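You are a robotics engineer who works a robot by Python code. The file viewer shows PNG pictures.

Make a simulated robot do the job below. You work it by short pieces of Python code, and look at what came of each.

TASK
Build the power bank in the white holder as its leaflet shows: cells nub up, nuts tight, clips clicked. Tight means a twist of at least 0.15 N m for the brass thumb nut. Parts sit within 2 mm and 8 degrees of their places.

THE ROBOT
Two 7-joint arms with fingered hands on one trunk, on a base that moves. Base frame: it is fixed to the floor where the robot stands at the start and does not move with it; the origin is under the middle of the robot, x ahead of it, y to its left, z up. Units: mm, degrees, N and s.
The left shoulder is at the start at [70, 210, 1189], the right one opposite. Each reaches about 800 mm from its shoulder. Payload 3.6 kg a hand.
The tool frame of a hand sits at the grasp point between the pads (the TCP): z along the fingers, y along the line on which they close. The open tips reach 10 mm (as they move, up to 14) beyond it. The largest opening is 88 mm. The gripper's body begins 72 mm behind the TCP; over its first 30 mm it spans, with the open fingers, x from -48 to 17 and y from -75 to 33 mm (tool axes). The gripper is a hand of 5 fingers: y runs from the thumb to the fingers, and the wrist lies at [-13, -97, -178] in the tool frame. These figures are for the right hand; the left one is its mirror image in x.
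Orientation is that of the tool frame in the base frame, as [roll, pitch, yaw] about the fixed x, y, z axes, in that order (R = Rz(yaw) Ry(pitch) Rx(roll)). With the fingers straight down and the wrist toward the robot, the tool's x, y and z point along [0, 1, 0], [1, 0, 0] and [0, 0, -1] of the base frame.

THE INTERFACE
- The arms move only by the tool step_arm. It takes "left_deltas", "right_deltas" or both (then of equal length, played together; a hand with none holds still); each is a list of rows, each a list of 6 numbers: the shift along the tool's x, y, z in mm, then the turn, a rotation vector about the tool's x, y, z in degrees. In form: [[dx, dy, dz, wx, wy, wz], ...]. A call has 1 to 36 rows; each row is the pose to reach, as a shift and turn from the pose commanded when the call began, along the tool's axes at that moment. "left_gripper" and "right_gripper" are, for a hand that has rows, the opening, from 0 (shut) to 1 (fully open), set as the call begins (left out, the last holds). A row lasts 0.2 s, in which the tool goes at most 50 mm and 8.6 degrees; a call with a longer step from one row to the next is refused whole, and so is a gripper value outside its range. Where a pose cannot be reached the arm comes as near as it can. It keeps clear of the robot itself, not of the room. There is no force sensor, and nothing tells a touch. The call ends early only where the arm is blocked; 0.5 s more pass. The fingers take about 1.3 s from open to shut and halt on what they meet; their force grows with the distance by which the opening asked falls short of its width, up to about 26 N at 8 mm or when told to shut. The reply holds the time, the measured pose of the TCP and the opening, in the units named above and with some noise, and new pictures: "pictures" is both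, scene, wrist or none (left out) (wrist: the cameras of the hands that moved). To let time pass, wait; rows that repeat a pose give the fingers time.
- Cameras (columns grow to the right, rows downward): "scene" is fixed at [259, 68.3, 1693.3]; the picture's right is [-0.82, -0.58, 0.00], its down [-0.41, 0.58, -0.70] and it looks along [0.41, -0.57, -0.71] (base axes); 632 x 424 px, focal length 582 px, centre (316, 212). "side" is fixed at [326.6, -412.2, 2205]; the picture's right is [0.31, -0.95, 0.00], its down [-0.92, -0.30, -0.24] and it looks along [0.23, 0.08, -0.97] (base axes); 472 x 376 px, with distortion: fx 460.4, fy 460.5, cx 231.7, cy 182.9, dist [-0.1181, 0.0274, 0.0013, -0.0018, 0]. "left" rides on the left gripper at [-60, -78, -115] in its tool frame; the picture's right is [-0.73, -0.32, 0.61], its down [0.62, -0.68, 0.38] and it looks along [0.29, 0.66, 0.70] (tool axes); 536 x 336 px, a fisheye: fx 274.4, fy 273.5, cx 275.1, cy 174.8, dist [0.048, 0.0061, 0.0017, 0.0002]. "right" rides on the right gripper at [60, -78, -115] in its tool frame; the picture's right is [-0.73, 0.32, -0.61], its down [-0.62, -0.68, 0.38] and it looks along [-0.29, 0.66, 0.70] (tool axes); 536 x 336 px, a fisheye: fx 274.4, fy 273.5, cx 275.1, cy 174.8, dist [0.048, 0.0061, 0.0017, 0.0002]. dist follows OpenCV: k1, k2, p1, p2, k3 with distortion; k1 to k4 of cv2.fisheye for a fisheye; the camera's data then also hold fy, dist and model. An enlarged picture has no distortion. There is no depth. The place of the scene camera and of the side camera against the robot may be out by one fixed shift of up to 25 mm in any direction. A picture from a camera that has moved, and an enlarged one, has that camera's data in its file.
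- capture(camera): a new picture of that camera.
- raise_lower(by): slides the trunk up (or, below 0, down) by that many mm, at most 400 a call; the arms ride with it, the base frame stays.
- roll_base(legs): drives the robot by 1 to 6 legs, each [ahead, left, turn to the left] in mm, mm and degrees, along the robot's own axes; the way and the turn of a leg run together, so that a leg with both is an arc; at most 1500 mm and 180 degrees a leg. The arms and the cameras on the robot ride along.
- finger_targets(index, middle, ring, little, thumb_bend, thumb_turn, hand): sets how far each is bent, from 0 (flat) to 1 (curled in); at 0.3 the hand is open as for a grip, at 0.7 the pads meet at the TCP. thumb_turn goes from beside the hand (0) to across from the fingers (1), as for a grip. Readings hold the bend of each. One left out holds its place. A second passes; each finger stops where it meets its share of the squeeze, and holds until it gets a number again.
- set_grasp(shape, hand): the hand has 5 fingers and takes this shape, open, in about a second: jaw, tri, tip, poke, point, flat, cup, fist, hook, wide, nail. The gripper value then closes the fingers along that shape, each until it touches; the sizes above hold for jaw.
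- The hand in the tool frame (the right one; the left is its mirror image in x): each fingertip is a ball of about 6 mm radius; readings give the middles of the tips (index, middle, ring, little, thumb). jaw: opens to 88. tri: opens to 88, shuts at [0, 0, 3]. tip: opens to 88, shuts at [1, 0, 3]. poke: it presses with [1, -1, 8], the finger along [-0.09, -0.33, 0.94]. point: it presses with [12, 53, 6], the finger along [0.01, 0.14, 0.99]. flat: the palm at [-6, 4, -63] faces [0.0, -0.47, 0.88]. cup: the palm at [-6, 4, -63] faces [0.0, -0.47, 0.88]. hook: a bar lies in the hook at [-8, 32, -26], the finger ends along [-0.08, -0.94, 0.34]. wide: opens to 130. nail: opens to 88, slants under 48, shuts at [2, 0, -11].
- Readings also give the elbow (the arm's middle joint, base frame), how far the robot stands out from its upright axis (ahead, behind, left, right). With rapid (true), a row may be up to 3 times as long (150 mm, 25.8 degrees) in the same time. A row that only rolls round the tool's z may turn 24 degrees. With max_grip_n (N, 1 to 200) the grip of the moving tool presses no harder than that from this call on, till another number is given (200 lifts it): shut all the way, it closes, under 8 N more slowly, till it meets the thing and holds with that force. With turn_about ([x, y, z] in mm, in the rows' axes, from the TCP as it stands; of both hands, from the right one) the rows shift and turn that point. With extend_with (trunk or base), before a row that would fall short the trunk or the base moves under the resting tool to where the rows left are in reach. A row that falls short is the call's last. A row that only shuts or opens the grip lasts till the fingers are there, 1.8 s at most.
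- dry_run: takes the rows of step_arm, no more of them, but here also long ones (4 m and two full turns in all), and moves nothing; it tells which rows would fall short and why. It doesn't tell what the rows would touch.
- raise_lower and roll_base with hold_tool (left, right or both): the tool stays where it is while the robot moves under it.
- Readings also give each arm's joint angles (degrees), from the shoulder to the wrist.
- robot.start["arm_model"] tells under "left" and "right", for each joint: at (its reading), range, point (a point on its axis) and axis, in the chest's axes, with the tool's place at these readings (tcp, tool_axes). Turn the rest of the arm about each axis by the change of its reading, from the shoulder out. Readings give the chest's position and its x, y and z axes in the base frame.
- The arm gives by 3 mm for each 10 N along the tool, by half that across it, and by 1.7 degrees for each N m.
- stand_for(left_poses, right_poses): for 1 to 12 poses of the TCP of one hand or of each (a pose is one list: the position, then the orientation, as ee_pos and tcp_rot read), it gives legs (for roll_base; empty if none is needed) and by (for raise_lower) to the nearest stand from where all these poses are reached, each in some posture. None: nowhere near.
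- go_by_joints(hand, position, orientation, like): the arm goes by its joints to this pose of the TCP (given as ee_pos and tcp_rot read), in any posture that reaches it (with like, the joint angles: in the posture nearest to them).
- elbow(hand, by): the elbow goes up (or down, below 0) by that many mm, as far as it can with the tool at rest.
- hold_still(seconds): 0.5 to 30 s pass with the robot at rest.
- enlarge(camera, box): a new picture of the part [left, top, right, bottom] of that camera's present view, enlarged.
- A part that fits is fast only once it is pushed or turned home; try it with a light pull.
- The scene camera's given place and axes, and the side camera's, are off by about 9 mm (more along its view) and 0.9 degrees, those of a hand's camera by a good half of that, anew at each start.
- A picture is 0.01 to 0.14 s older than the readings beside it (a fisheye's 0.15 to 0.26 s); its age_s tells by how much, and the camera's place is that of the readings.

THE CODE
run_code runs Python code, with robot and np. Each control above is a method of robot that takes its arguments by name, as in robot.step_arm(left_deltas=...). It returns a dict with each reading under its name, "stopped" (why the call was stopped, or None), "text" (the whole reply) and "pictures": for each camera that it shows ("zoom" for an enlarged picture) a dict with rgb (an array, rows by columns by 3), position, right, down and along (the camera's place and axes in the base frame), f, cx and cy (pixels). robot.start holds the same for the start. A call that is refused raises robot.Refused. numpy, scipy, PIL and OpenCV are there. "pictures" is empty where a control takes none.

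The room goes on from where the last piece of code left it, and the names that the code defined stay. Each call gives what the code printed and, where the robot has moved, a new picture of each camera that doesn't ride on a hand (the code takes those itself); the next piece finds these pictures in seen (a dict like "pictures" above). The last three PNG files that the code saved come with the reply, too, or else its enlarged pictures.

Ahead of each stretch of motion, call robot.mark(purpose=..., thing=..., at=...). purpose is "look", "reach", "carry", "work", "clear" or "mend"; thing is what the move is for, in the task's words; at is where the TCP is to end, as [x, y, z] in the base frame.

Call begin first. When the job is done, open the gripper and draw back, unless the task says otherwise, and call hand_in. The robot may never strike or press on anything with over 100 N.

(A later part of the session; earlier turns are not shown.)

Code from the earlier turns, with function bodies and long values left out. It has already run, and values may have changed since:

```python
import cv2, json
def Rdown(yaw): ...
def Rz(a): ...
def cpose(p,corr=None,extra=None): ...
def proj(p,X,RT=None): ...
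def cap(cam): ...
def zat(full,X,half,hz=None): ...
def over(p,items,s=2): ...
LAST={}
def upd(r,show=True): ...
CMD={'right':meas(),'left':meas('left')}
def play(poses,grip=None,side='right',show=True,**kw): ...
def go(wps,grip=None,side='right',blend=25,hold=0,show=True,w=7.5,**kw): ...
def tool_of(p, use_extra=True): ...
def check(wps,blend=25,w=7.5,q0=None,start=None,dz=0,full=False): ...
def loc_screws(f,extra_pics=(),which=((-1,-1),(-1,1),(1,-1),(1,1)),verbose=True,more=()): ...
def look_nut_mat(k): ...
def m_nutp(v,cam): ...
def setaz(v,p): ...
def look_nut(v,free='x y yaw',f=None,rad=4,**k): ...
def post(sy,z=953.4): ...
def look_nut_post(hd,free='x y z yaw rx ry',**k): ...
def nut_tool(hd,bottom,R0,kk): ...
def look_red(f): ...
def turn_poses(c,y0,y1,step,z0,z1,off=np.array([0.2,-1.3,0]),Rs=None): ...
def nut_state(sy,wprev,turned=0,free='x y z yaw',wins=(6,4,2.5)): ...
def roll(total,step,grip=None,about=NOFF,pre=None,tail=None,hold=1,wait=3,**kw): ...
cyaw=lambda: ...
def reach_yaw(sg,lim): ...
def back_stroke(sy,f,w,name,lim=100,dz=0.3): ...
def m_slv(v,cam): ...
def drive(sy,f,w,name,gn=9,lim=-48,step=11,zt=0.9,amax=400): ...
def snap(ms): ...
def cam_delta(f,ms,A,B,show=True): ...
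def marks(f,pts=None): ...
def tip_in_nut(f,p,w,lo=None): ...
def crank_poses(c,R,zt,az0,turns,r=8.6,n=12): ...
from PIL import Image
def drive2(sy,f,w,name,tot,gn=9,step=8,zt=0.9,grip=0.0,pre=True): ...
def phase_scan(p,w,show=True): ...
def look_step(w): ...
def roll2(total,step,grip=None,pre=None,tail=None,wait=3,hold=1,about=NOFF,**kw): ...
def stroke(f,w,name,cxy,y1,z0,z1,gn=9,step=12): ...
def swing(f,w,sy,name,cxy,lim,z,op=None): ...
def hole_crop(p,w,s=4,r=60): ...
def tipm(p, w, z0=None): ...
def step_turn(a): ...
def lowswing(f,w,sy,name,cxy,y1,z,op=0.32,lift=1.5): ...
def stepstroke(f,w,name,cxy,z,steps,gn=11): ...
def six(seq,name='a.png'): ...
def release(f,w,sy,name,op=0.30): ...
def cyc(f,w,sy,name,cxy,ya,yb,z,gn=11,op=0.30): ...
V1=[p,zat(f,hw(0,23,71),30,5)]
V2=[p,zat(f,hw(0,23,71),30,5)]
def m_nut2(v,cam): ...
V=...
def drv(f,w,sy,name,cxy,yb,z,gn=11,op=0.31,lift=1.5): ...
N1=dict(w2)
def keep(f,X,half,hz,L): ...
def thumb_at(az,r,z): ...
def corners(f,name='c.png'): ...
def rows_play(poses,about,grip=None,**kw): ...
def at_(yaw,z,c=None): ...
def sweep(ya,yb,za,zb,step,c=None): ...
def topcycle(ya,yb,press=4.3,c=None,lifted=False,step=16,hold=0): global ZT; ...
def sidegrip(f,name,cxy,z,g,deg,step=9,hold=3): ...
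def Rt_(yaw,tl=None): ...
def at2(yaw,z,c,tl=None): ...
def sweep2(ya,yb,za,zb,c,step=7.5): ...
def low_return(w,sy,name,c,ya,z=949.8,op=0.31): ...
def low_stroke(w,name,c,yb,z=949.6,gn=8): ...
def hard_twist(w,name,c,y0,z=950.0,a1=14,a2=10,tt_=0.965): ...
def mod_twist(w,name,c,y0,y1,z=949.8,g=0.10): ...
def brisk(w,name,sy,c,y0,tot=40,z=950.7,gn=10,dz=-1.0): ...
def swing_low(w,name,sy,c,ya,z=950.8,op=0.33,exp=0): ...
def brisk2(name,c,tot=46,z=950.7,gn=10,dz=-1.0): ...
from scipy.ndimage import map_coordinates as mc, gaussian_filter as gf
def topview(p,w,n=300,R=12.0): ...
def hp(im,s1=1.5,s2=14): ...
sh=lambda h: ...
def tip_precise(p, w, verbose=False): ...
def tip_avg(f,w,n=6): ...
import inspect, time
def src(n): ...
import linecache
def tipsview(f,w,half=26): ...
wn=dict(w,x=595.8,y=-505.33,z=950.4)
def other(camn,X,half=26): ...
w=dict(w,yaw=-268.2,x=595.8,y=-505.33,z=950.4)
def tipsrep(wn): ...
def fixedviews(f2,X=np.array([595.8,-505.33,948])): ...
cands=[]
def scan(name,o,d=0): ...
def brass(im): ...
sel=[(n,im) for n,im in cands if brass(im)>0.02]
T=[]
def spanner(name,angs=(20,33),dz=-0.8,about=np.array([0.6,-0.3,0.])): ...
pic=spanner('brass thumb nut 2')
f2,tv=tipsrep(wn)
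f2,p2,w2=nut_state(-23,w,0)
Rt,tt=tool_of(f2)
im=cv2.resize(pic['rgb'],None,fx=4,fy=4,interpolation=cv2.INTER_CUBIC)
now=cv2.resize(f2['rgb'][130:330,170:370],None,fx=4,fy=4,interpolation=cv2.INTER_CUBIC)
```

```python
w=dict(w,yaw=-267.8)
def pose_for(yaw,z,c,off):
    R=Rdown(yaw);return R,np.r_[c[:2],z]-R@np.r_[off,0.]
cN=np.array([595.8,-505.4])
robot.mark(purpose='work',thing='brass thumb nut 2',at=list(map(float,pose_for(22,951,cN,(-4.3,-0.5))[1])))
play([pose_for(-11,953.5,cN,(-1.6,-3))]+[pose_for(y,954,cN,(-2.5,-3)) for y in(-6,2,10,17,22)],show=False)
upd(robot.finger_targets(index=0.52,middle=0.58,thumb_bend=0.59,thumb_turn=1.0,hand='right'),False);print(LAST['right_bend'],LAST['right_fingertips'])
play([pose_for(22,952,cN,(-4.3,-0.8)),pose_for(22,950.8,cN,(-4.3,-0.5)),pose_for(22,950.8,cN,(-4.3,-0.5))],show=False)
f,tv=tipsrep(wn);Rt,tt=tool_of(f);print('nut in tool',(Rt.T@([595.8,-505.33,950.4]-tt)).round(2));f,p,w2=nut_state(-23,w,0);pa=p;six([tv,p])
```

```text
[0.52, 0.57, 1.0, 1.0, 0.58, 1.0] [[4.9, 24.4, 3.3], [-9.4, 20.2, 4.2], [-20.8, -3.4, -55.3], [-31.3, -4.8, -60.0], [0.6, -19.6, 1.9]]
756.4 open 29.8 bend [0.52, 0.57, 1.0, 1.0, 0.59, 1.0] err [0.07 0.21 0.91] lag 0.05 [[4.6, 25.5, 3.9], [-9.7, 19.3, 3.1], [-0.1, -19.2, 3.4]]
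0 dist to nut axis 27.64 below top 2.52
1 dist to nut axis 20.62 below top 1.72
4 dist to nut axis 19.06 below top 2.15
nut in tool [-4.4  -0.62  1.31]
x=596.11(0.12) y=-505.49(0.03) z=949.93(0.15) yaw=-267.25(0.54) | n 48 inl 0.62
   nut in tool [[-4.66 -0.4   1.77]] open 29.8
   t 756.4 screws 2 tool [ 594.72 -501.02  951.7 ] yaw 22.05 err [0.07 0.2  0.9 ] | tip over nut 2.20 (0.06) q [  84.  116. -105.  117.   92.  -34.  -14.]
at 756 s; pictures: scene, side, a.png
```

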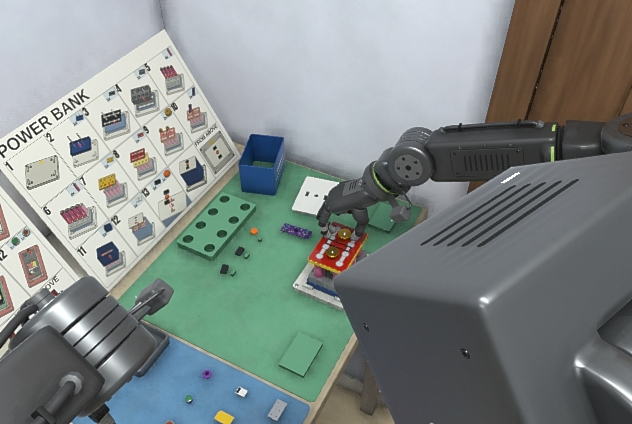

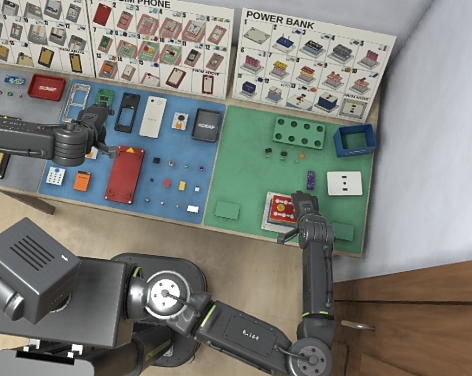

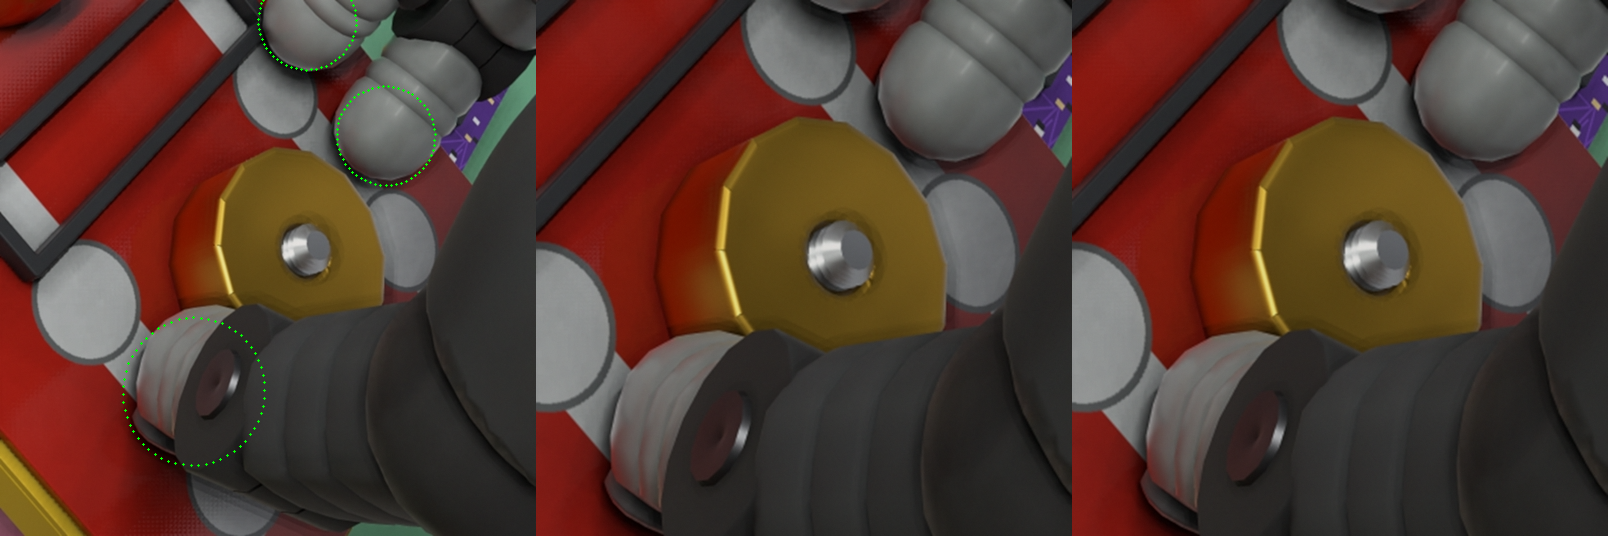

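```python
robot.mark(purpose='work',thing='brass thumb nut 2',at=list(map(float,CMD['right'][1])))
upd(robot.finger_targets(middle=0.755,thumb_bend=0.765,hand='right'),False)
g1=cap('right')
f,tv1=tipsrep(wn);pq,rl=look_red(f)
upd(robot.hold_still(seconds=0.6),False)
f,tv2=tipsrep(wn);pq,rl=look_red(f)
six([tv1,tv2,pq])
```

```text
757.7 open 21.3 bend [0.52, 0.62, 1.0, 1.0, 0.71, 1.0] err [-0.22  0.33  1.71] lag 0.02 [[5.2, 24.5, 4.4], [-9.4, 13.1, 4.2], [-0.5, -10.5, 3.6]]
0 dist to nut axis 26.77 below top 2.22
1 dist to nut axis 14.33 below top 2.02
4 dist to nut axis 10.90 below top 1.53
x=593.34(0.04) y=-482.62(0.02) z=941.65(0.06) yaw=7.49(0.03) | n 194 inl 0.84
758.3 open 21.4 bend [0.52, 0.63, 1.0, 1.0, 0.72, 1.0] err [-1.33 -0.13  2.02] lag 0.03 [[5.4, 25.6, 2.5], [-10.2, 11.1, 4.4], [0.8, -10.7, 3.7]]
0 dist to nut axis 26.74 below top 0.07
1 dist to nut axis 11.72 below top 1.94
4 dist to nut axis 12.71 below top 1.29
x=593.27(0.04) y=-482.50(0.02) z=941.55(0.06) yaw=7.51(0.03) | n 196 inl 0.82
at 758 s; pictures: scene, side, a.png
```

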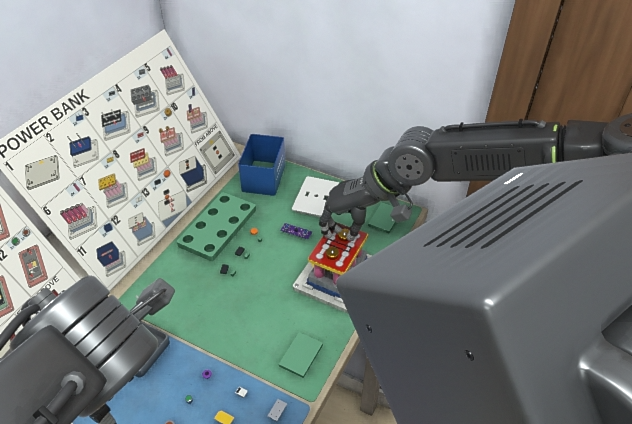

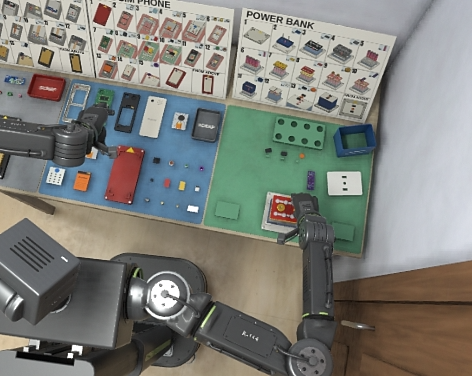

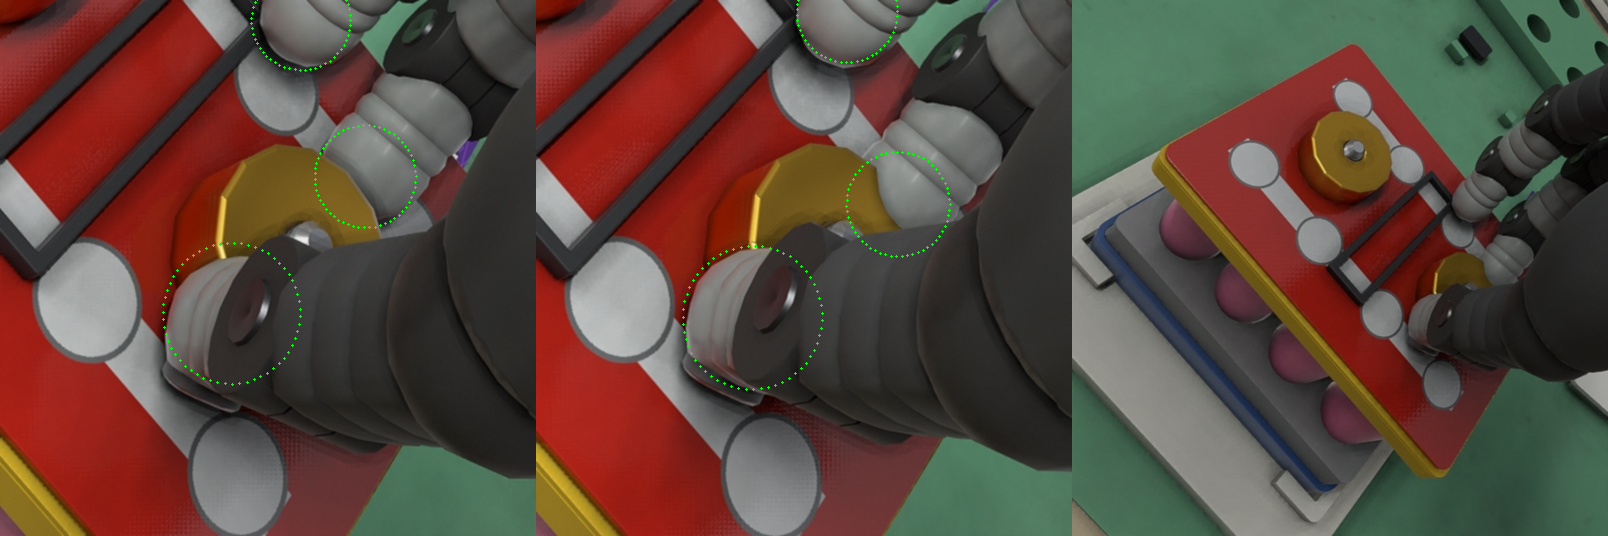

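```python
pic=spanner('brass thumb nut 2',angs=(21,42),dz=-2.0,about=np.array([-4.5,-0.2,0]))
f2,tv=tipsrep(wn);pq,rl=look_red(f2)
for tr in(0,10,18): look_nut(dict(w,yaw=w['yaw']-tr,rx=0,ry=0),'x y z yaw',f=f2,rad=3,wins=(6,4,2.5))
six([pic,tv,pq])
```

```text
759.5 [179.9, 0.2, 70.2] 23.7 [0.51, 0.64, 1.0, 1.0, 0.71, 1.0] [[5.4, 25.6, 2.5], [-10.2, 11.1, 4.4], [-6.7, -9.7, 3.4]]
759.5 open 23.7 bend [0.51, 0.64, 1.0, 1.0, 0.71, 1.0] err [-1.54 -0.13  2.38] lag 1.60 [[5.4, 25.6, 2.5], [-10.2, 11.1, 4.4], [-6.7, -9.7, 3.4]]
0 dist to nut axis 26.54 below top 1.74
1 dist to nut axis 12.17 below top 3.61
4 dist to nut axis 10.80 below top 2.60
x=593.11(0.03) y=-482.53(0.03) z=941.58(0.06) yaw=7.76(0.03) | n 209 inl 0.89
x=596.58(0.08) y=-506.64(0.10) z=948.84(0.15) yaw=-269.03(0.53) | n 45 inl 0.69
   nut in tool [[-4.84  1.88  2.35]] open 23.7
x=596.64(0.08) y=-506.70(0.10) z=948.73(0.16) yaw=-269.15(0.52) | n 47 inl 0.62
   nut in tool [[-4.88  1.95  2.45]] open 23.7
x=596.46(0.08) y=-506.52(0.10) z=949.02(0.15) yaw=-294.34(0.50) | n 49 inl 0.63
   nut in tool [[-4.77  1.72  2.17]] open 23.7
at 759 s; pictures: scene, side, a.png
```

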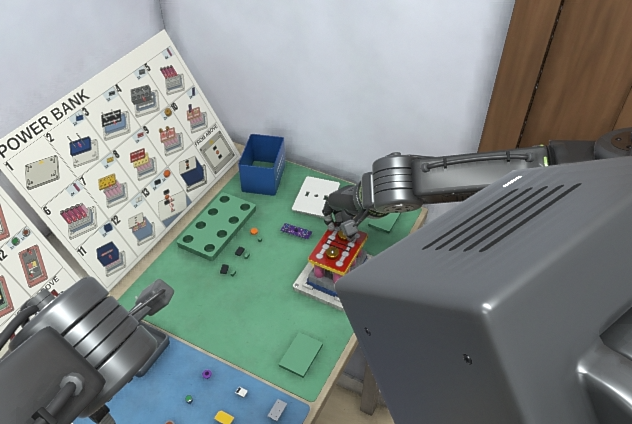

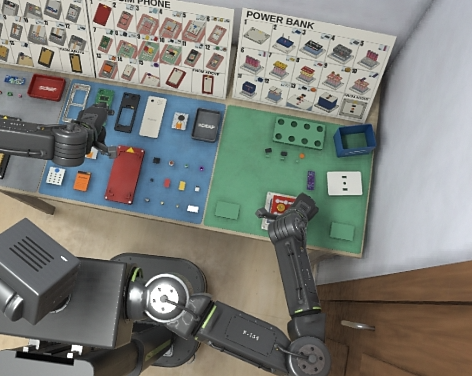

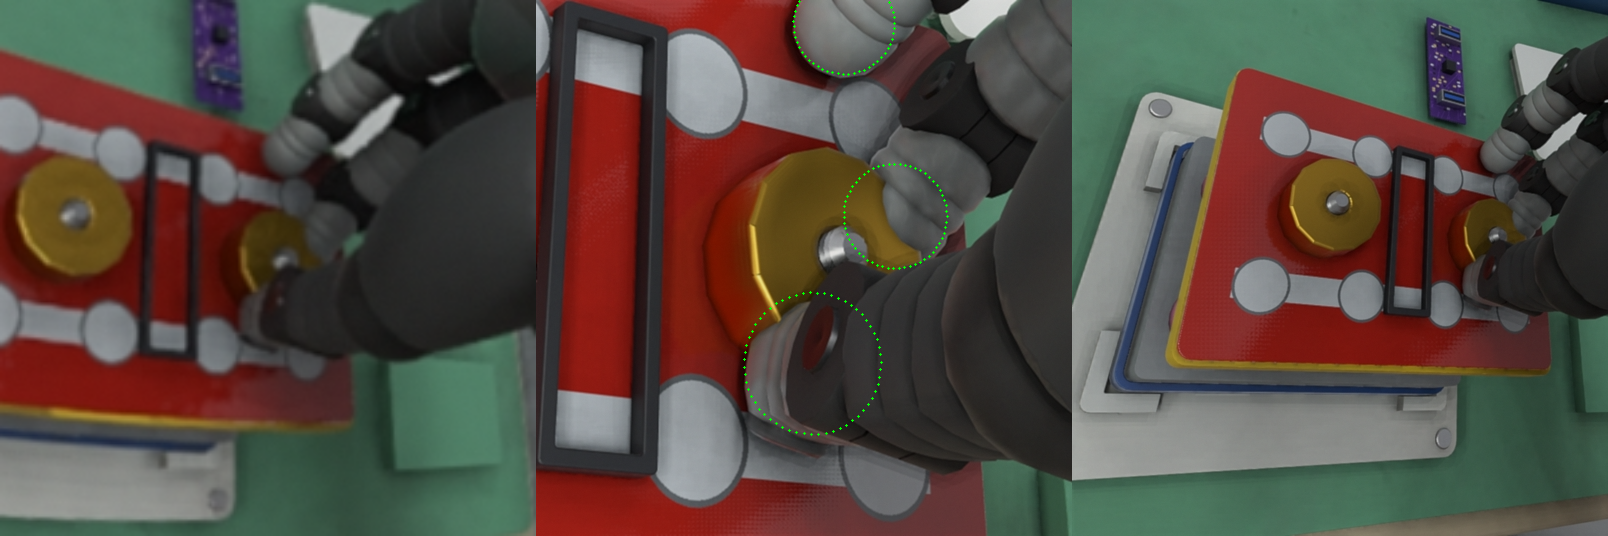

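```python
upd(robot.hold_still(seconds=0.5),False)
f1,tv1=tipsrep(wn);ms=marks(f1);A=snap(ms)
upd(robot.hold_still(seconds=1.0),False)
f2,tv2=tipsrep(wn);B=snap(ms);e=cam_delta(f1,ms,A,B)
_,p2,w2=look_nut(dict(w,rx=0,ry=0),'x y z yaw',f=f2,rad=3,wins=(6,4,2.5))
six([tv1,tv2,p2])
```

```text
760.0 open 21.8 bend [0.51, 0.62, 1.0, 1.0, 0.71, 0.99] err [-2.79 -1.33  3.22] lag 0.21 [[5.4, 25.6, 2.5], [-10.3, 10.8, 6.1], [1.5, -10.4, 3.8]]
0 dist to nut axis 25.23 below top 0.84
1 dist to nut axis 12.21 below top 4.49
4 dist to nut axis 12.56 below top 2.18
761.0 open 21.7 bend [0.52, 0.62, 1.0, 1.0, 0.71, 1.0] err [0.15 2.44 3.54] lag 0.13 [[5.3, 26.7, 3.5], [-9.3, 12.0, 6.7], [1.1, -10.5, 3.7]]
0 dist to nut axis 29.24 below top 1.57
1 dist to nut axis 12.17 below top 4.72
4 dist to nut axis 13.22 below top 1.77
marks 11 turn deg [-0.12 -0.08  0.01] +- 0.005 shift [2.27 3.79 0.73] rms 3.74 => twist -0.008 N m
x=593.11(0.07) y=-502.49(0.13) z=949.91(0.19) yaw=-252.94(0.64) | n 28 inl 0.68
   nut in tool [[-5.07 -3.41  2.45]] open 21.7
at 764 s; pictures: scene, side, a.png
```

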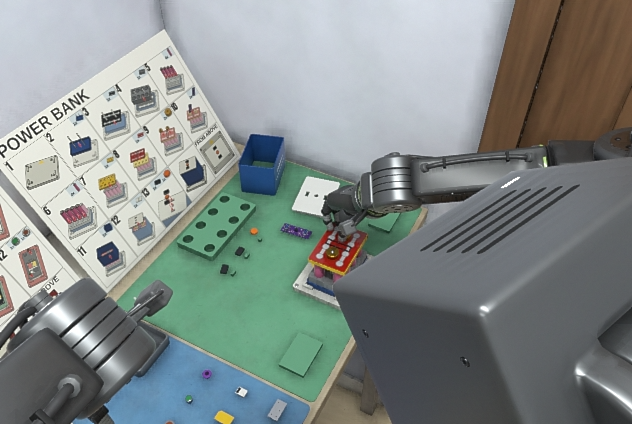

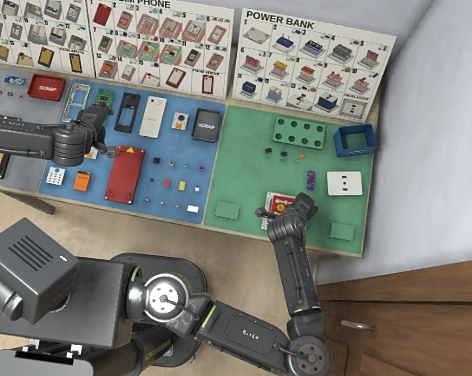

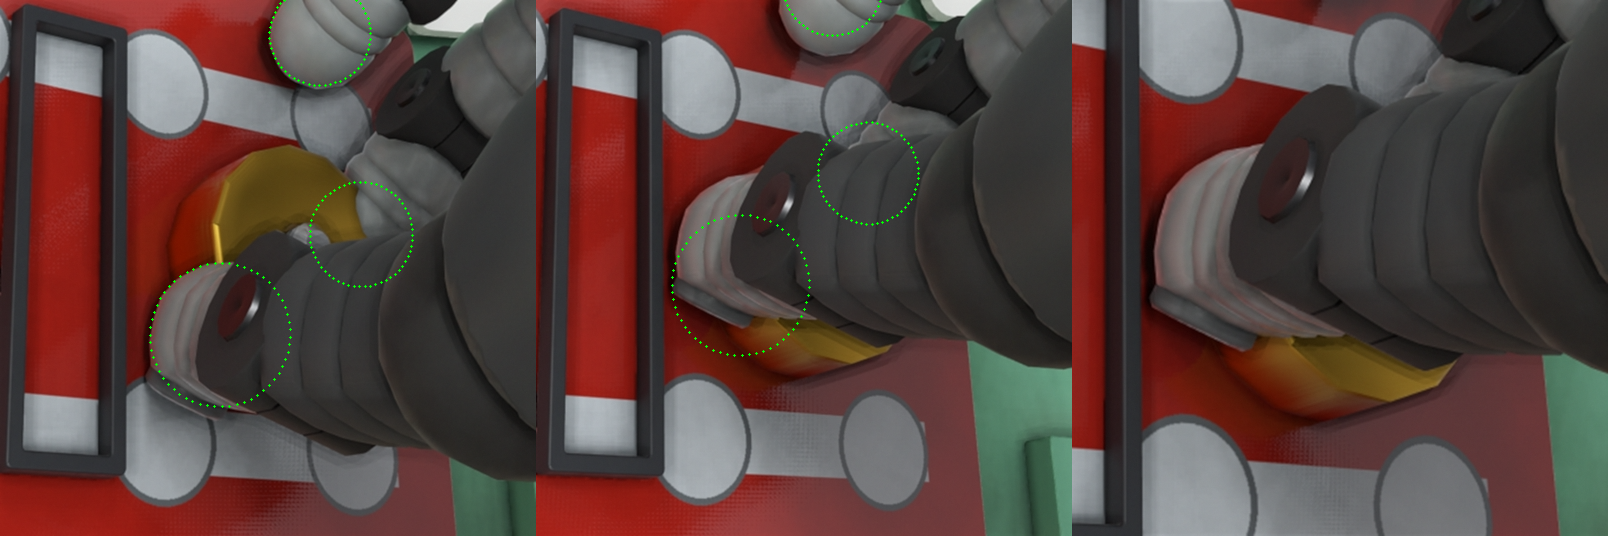

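```python
R0,t0=CMD['right'];robot.mark(purpose='clear',thing='brass thumb nut 2',at=list(map(float,t0+[0,0,7])))
play([(R0,t0+[0,0,z]) for z in(2,4,6,7,7)],grip=0.38,show=False)
print(LAST['right_shape'],LAST['right_bend'],LAST['right_fingertips'])
f2,p2,w2=nut_state(-23,w,0);pq,rl=look_red(f2)
for tr in(9,17): look_nut(dict(w,yaw=w['yaw']-tr,rx=0,ry=0),'x y z yaw',f=f2,rad=3,wins=(6,4,2.5))
print(tip_avg(f2,w2));six([p2,pq])
```

```text
tri [0.45, 0.54, 0.95, 0.96, 0.52, 1.0] [[6.5, 32.4, 4.2], [-7.9, 22.2, 4.1], [-21.2, -6.3, -46.2], [-30.9, -6.4, -51.3], [-0.4, -24.2, 3.4]]
x=595.79(0.06) y=-505.47(0.08) z=950.32(0.11) yaw=-268.31(0.49) | n 61 inl 0.79
   nut in tool [[-4.73 -0.1   3.8 ]] open 40.5
   t 766.0 screws 3 tool [ 597.49 -501.07  954.13] yaw -19.96 err [-0.39  0.24 -1.67] | tip over nut 2.08 (0.10) q [  94.  116. -112.  129.   43.  -55.   62.]
x=593.24(0.03) y=-482.68(0.03) z=941.54(0.07) yaw=7.86(0.03) | n 188 inl 0.88
x=595.80(0.06) y=-505.47(0.08) z=950.31(0.11) yaw=-268.15(0.48) | n 62 inl 0.73
   nut in tool [[-4.73 -0.1   3.81]] open 40.5
x=595.79(0.06) y=-505.45(0.08) z=950.33(0.11) yaw=-294.19(0.48) | n 59 inl 0.85
   nut in tool [[-4.71 -0.11  3.79]] open 40.5
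(np.float64(2.074598275000824), np.float64(0.009558242399292696))
at 766 s; pictures: scene, side, a.png
```

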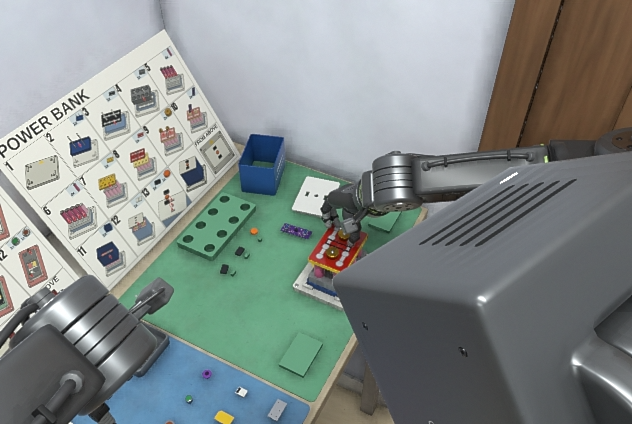

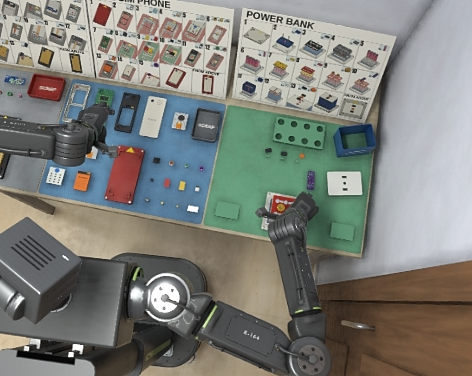

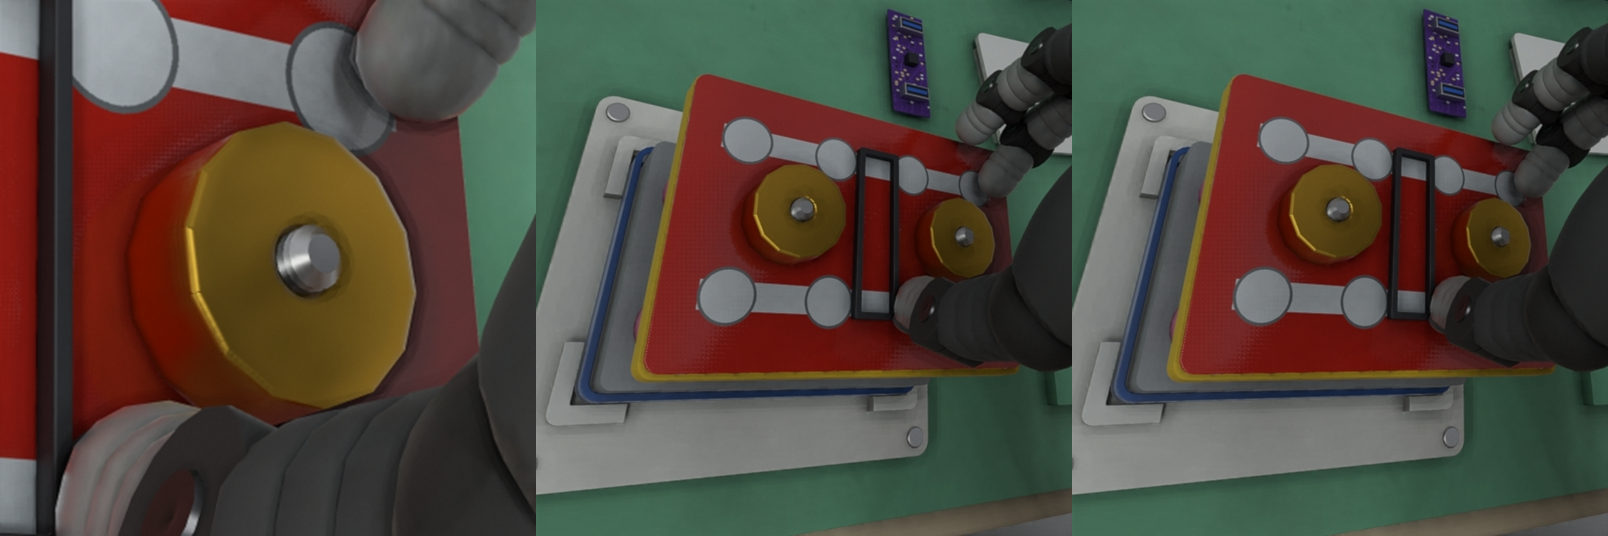

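```python
w=dict(w,yaw=-268.2)
def setup3(name,c,ya,path,z=950.8):
    robot.mark(purpose='work',thing=name,at=list(map(float,pose_for(ya,z,c,(-2,-0.3))[1])))
    play(path,show=False)
    upd(robot.finger_targets(index=0.575,middle=0.58,thumb_bend=0.595,thumb_turn=0.972,hand='right'),False)
    play([pose_for(ya,z+1.2,c,(-2,-0.3))]+[pose_for(ya,z,c,(-2,-0.3))]*2,show=False)
ys=[-16,-8,0,8,16,22]
setup3('brass thumb nut 2',cN,22,[pose_for(y,955.2,cN,(-4.5+2.5*i/5,-0.3)) for i,y in enumerate(ys)])
f,tv=tipsrep(wn);Rt,tt=tool_of(f);print('nut in tool',(Rt.T@([595.8,-505.33,950.4]-tt)).round(2));six([tv])
```

```text
770.4 open 25.4 bend [0.57, 0.57, 0.95, 0.96, 0.6, 0.98] err [-0.46 -0.09  0.87] lag -0.08 [[4.3, 21.8, 3.2], [-8.7, 20.4, 3.1], [4.1, -19.7, 3.1]]
0 dist to nut axis 22.52 below top 1.93
1 dist to nut axis 21.29 below top 1.83
4 dist to nut axis 20.81 below top 1.83
nut in tool [-2.03  0.19  1.27]
at 770 s; pictures: scene, side, a.png
```

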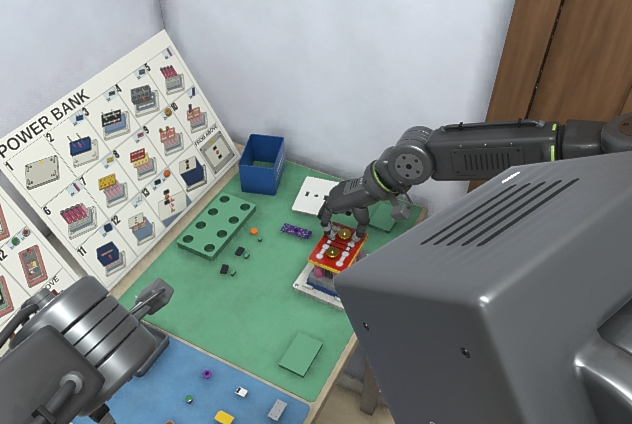

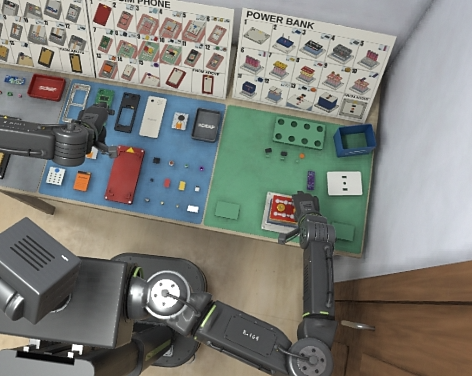

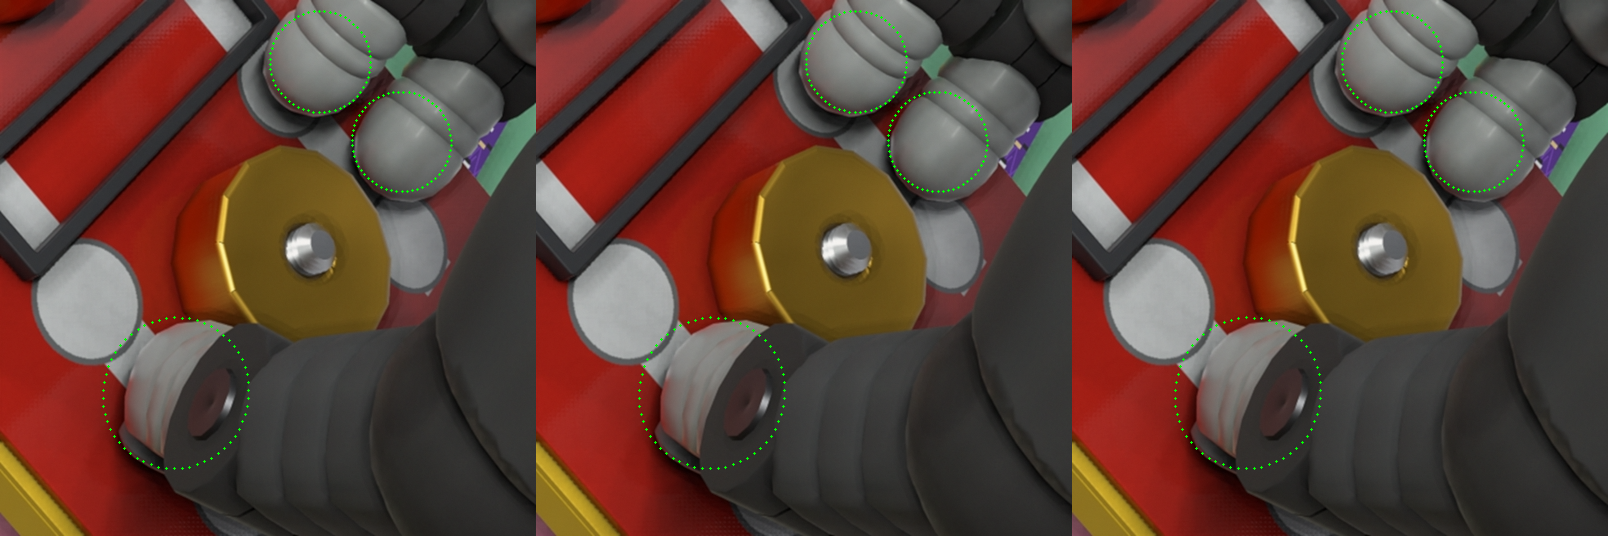

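```python
def twist3(name,sy,w,wn,angs=(20,40),dz=-1.0,about=np.array([-2,-0.3,0])):
    robot.mark(purpose='work',thing=name,at=list(map(float,CMD['right'][1])))
    upd(robot.finger_targets(index=0.725,middle=0.75,thumb_bend=0.765,hand='right'),False);print(LAST['time'],LAST['right_bend'],[LAST['right_fingertips'][k] for k in(0,1,4)])
    g=cap('right');pre=dict(rgb=g['rgb'][130:330,170:370])
    pic=spanner(name,angs=angs,dz=dz,about=about)
    R0,t0=CMD['right'];play([(R0,t0+[0,0,z]) for z in(1,2,3.5,5,5.5,5.5)],grip=0.34,show=False)
    f,p,w2=nut_state(sy,w,0);pq,rl=look_red(f)
    for tr in(9,17): look_nut(dict(w,yaw=w['yaw']-tr,rx=0,ry=0),'x y z yaw',f=f,rad=3,wins=(6,4,2.5))
    six([pre,pic,p]);return f,p,w2
f,p,w2=twist3('brass thumb nut 2',-23,w,wn)
```

```text
771.9 [0.7, 0.76, 0.95, 0.96, 0.81, 1.0] [[6.8, 6.5, 2.9], [-9.2, -3.7, -8.0], [1.5, 10.0, -5.7]]
773.3 [179.3, -0.1, 72.0] 0.0 [0.67, 0.74, 0.95, 0.96, 0.77, 0.98] [[6.3, 8.2, 4.5], [-8.4, 0.0, -3.9], [5.7, 6.6, -1.5]]
x=595.72(0.05) y=-505.29(0.07) z=950.57(0.10) yaw=-268.46(0.45) | n 63 inl 0.83
   nut in tool [[-1.79 -0.18  2.56]] open 29.9
   t 774.8 screws 3 tool [ 596.45 -503.64  953.13] yaw -18.02 err [-0.26 -0.05 -2.17] | tip over nut 2.05 (0.08) q [  93.  116. -111.  129.   45.  -53.   59.]
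x=593.28(0.03) y=-482.71(0.03) z=941.63(0.07) yaw=7.84(0.03) | n 183 inl 0.81
x=596.20(0.07) y=-506.06(0.10) z=949.54(0.14) yaw=-281.60(0.53) | n 63 inl 0.48
   nut in tool [[-2.38  0.51  3.59]] open 29.9
x=595.97(0.07) y=-505.79(0.10) z=949.95(0.15) yaw=-281.84(0.57) | n 59 inl 0.49
   nut in tool [[-2.2   0.21  3.18]] open 29.9
at 775 s; pictures: scene, side, a.png
```

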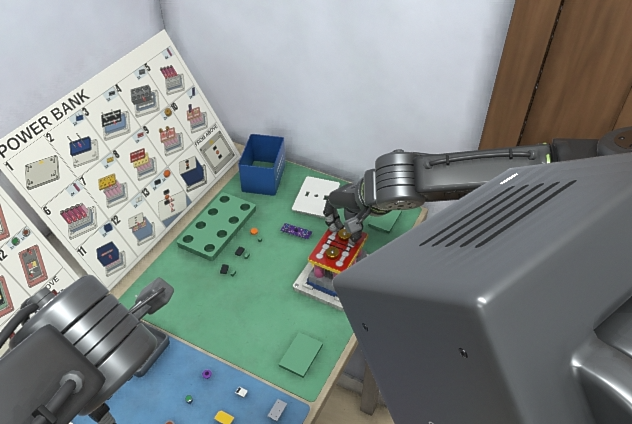

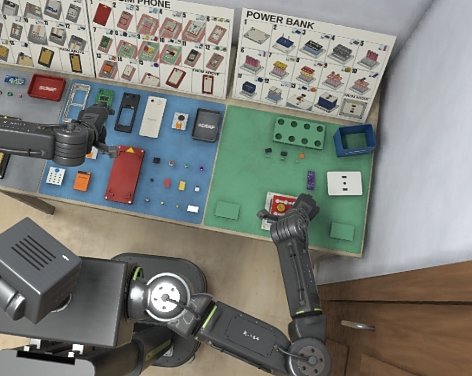

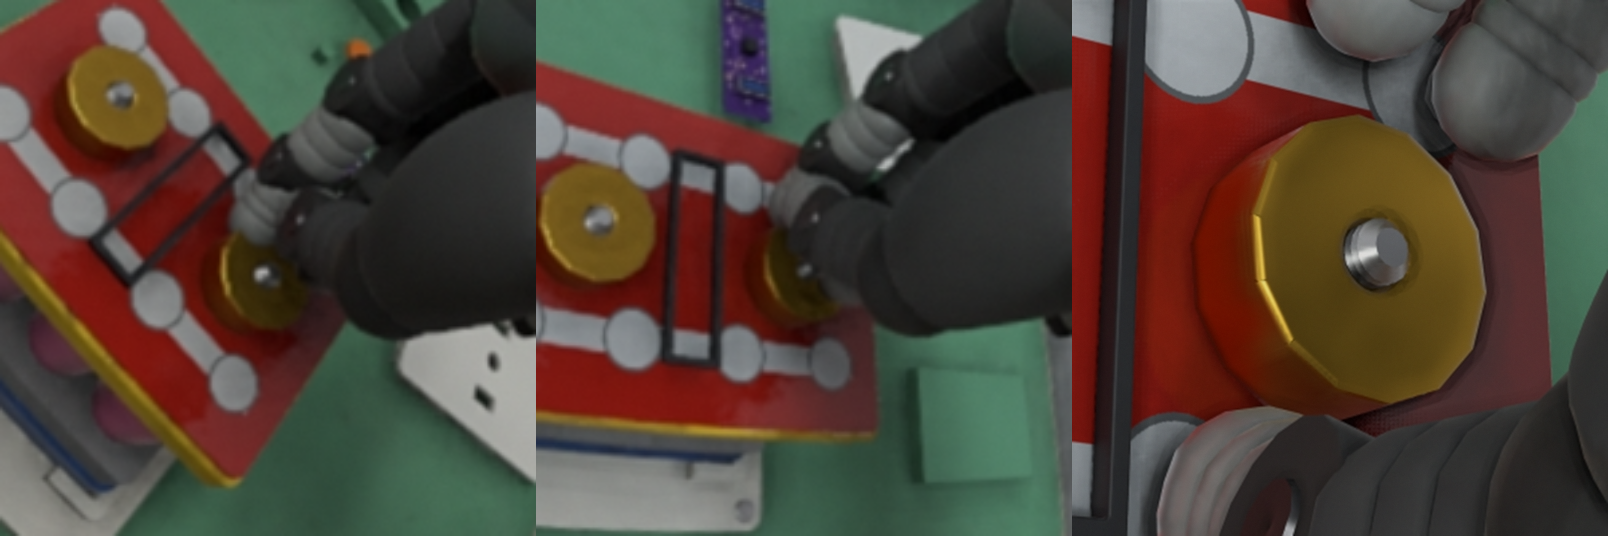

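```python
W2=dict(w2);print(N1)
cM=np.array([590.35,-459.75]);wn1=dict(wn,x=590.35,y=-459.75,z=950.6)
OF2=(-4.5,-0.4)
R0,t0=CMD['right'];Ra,ta=pose_for(34,956.5,cM,OF2)
wps=[(t0+[0,0,12],None,8),(ta+[0,0,11],Ra,14),(ta+[0,0,8],Ra,6)]
Q=check(wps,blend=6,w=8);print(Q[-1].round(),np.abs(Q[:,5]).min())
robot.mark(purpose='reach',thing='brass thumb nut 1',at=list(map(float,ta+[0,0,-5.7])))
go(wps,blend=6,w=8,show=False)
upd(robot.finger_targets(index=0.52,middle=0.58,thumb_bend=0.59,thumb_turn=1.0,hand='right'),False)
play([pose_for(34,z,cM,OF2) for z in(961,956,952.5,950.8,950.8,950.8)],show=False)
f,tv=tipsrep(wn1);Rt,tt=tool_of(f);print('nut in tool',(Rt.T@([590.35,-459.75,950.6]-tt)).round(2))
w=dict(N1);f,p,w2=nut_state(23,w,0);pa=p;six([tv,p,dict(rgb=over(p,[(m_nutp,w2)]))])
```

```text
{'x': 590.3162058348648, 'y': -459.7545154755055, 'z': 950.65572872968, 'rh': 2.8959134410207015, 'rt': 10.75, 'rb': 10.7, 'h': 8.47816222598389, 'R': 11.137913258051924, 'yaw': -823.3896013376324, 'az': -106.15162764600312, 'rx': 0, 'ry': 0}
rows 10 min|q6| 37 max step 13 margin 15 err 0.0 end q [  86.  115. -104.  121.   96.  -39.  -22.] elbow [ 242. -587. 1226.]
[  86.  115. -104.  121.   96.  -39.  -22.] 37.29451995308899
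779.8 open 30.2 bend [0.51, 0.58, 0.95, 0.96, 0.58, 1.0] err [-0.47  0.42  0.57] lag 0.05 [[4.2, 26.9, 2.9], [-9.3, 19.8, 3.0], [0.9, -18.3, 2.5]]
0 dist to nut axis 28.70 below top 2.19
1 dist to nut axis 20.48 below top 2.24
4 dist to nut axis 19.03 below top 1.70
nut in tool [-5.11 -0.25  0.78]
x=590.68(0.11) y=-459.49(0.02) z=950.12(0.13) yaw=-812.95(0.50) | n 51 inl 0.73
   nut in tool [[-5.08  0.17  1.26]] open 30.2
   t 779.8 screws 2 tool [ 587.7  -455.37  951.36] yaw 34.05 err [-0.47  0.42  0.56] | tip over nut 2.08 (0.00) q [  85.  114. -106.  121.   95.  -36.  -23.]
at 780 s; pictures: scene, side, a.png
```

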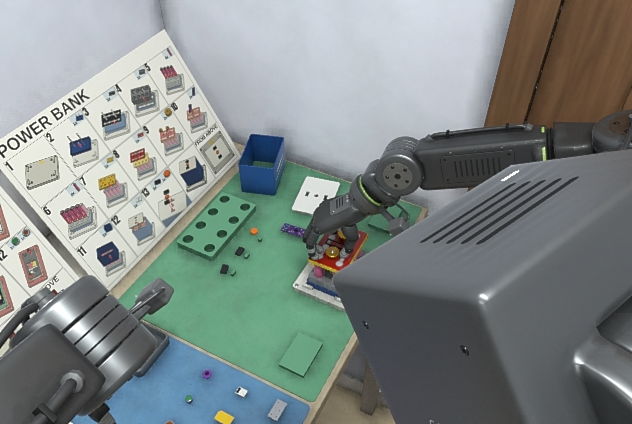

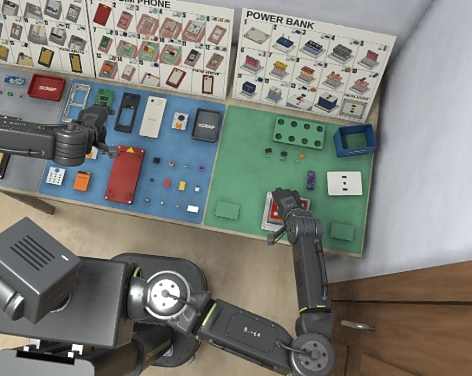

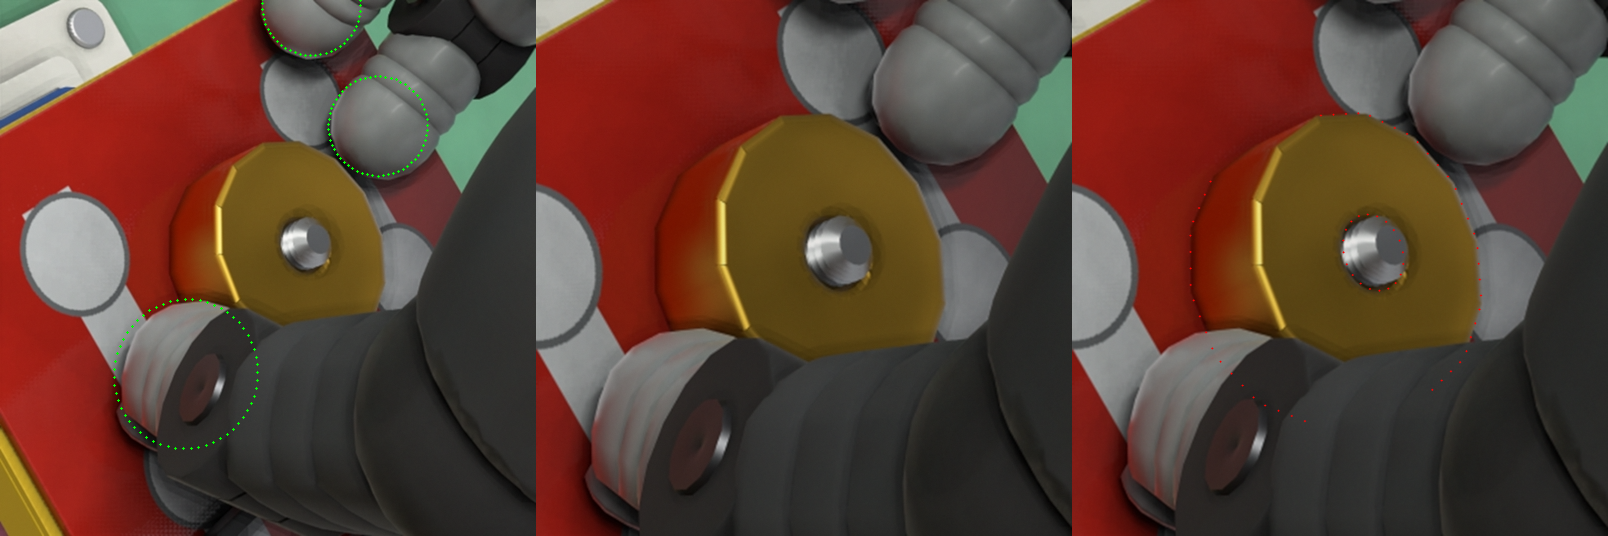

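```python
def phase(p,c,show=False):
    # vertex direction (base frame, mod 25.714) from the top rim
    o=cpose(p)[1];az=np.degrees(np.arctan2(o[1]-c[1],o[0]-c[0]));a=np.radians(az+np.arange(-180,180,1.0));r=np.arange(9.2,12.4,0.04)
    Aa,Rr=np.meshgrid(a,r);P=np.c_[c[0]+(Rr*np.cos(Aa)).ravel(),c[1]+(Rr*np.sin(Aa)).ravel(),np.full(Aa.size,c[2])];uv=proj(p,P)
    im=p['rgb'].astype(np.float32);U=np.stack([mc(im[...,k],[uv[:,1],uv[:,0]],order=1).reshape(Aa.shape) for k in range(3)],-1)
    S=gf(U,(1.2,0.7,0));ratio=(S[...,1]-S[...,2])/(S[...,0]+8);G=-np.gradient(ratio,axis=0);G=np.clip(G,0,None)
    ok=(ratio[:8].mean(0)>0.45)&(G.max(0)>0.012);j=G.argmax(0);re=r[j];aa=a[ok];re=re[ok];best=[]
    for ph in np.arange(0,360/14,0.25):
        d=(np.degrees(aa)-ph)%(360/14)-180/14;base=11.0*np.cos(np.pi/14)/np.cos(np.radians(d));M=np.c_[np.ones_like(aa),np.cos(aa),np.sin(aa),np.cos(2*aa),np.sin(2*aa)];wt=np.ones_like(aa)
        for it in range(5):
            x=np.linalg.lstsq(M*wt[:,None],(re-base)*wt,rcond=None)[0];e=re-base-M@x;wt=1/np.sqrt(1+(e/0.08)**2)
        best.append((np.log1p((e/0.06)**2).mean(),ph))
    b=min(best);
    if show: return b[1],b[0],max(best)[0],ok.sum(),U.astype(np.uint8)
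    return b[1],round(b[0],2),round(max(best)[0],2),int(ok.sum())
c1=np.array([590.35,-459.75,950.6])
for n,q in(('V',V[0]),('V1',V1[0]),('V2',V2[0]),('now',p)): print(n,phase(q,c1))
print('fits',N1['yaw']%(360/14),w2['yaw']%(360/14))
six([V1[0],V2[0],p])
```

```text
V (np.float64(7.75), np.float64(1.23), np.float64(2.13), 347)
V1 (np.float64(7.75), np.float64(1.14), np.float64(2.05), 343)
V2 (np.float64(7.75), np.float64(1.23), np.float64(2.13), 347)
now (np.float64(9.75), np.float64(1.44), np.float64(2.13), 248)
fits 25.181827233796234 9.905123389570122
at 780 s; pictures: a.png
```

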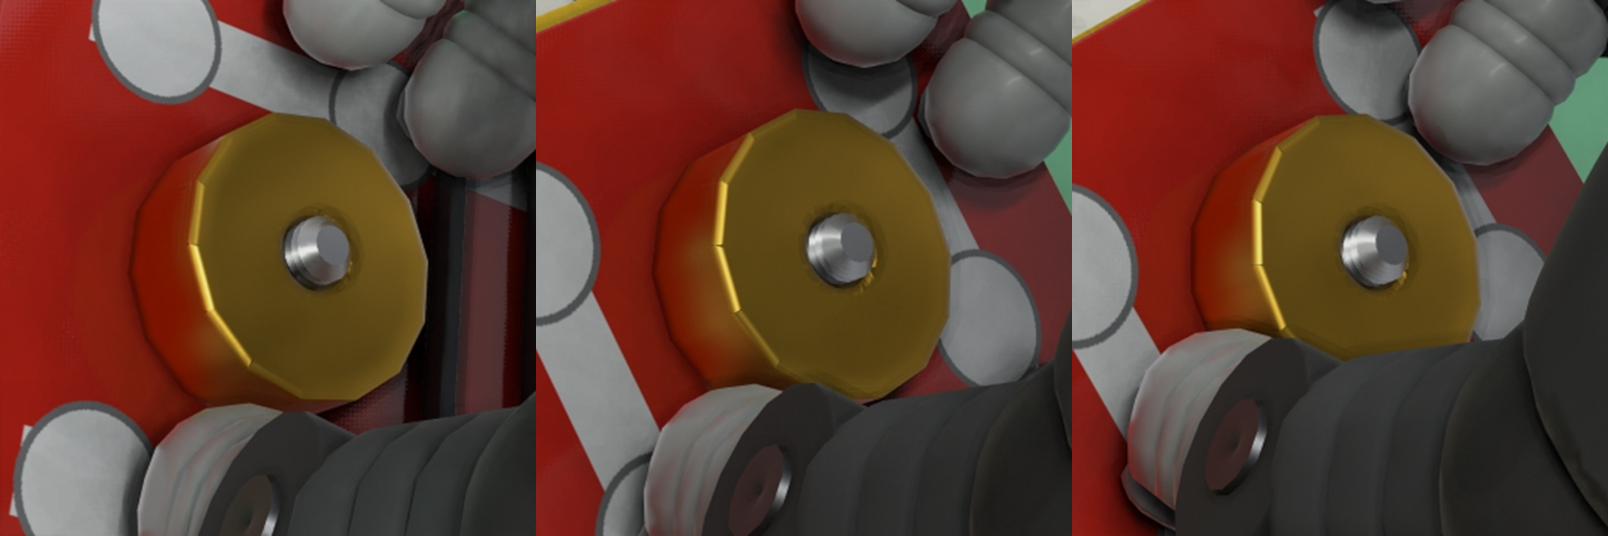

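```python
def shot(c):
    time.sleep(0.25);f=cap('right');loc_screws(f,verbose=False);p=zat(f,c-[0,0,3],17,5);p['extra']=f['extra'];return f,p
def span2(name,c,ph0,angs=(15,30),dz=-1.0,about=np.array([-4.5,-0.2,0]),sq=(0.755,0.765)):
    robot.mark(purpose='work',thing=name,at=list(map(float,CMD['right'][1])))
    upd(robot.finger_targets(middle=sq[0],thumb_bend=sq[1],hand='right'),False);T=LAST['right_fingertips'];print(LAST['time'],LAST['right_bend'],T[1],T[4])
    f,pre=shot(c);print('   held: phase',phase(pre,c),'err',(tool_of(f)[1]-CMD['right'][1]).round(1))
    pic=None
    if T[1][1]>5 and T[4][1]<-5: pic=spanner(name,angs=angs,dz=dz,about=about)
    upd(robot.finger_targets(middle=0.565,thumb_bend=0.575,hand='right'),False);print(LAST['time'],LAST['right_bend'],LAST['right_fingertips'][1],LAST['right_fingertips'][4])
    f,p=shot(c);ph=phase(p,c);print('phase',ph,'gain %.1f'%((ph0-ph[0]+3)%(360/14)-3));pq,rl=look_red(f);six([pre,pic or pq,p]);return f,p,ph[0]
f,p,ph=span2('brass thumb nut 1',c1,9.8)
```

```text
781.4 [0.52, 0.71, 0.95, 0.96, 0.71, 0.99] [-9.9, 8.8, -0.8] [3.2, -11.4, 3.3]
   held: phase (np.float64(12.0), np.float64(0.98), np.float64(1.86), 137) err [1.3 0.8 2.2]
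782.6 [179.9, 0.0, 94.1] 26.0 [0.52, 0.72, 0.95, 0.96, 0.67, 1.0] [[4.7, 25.9, 2.3], [-8.0, 5.3, -2.8], [0.4, -14.6, 3.6]]
784.0 [0.52, 0.56, 0.95, 0.96, 0.58, 1.0] [-8.6, 22.0, 3.3] [-0.3, -21.0, 3.1]
phase (np.float64(7.0), np.float64(2.02), np.float64(2.76), 335) gain 2.8
x=594.01(0.05) y=-483.35(0.05) z=941.75(0.08) yaw=7.49(0.05) | n 127 inl 0.59
at 786 s; pictures: scene, side, a.png
```

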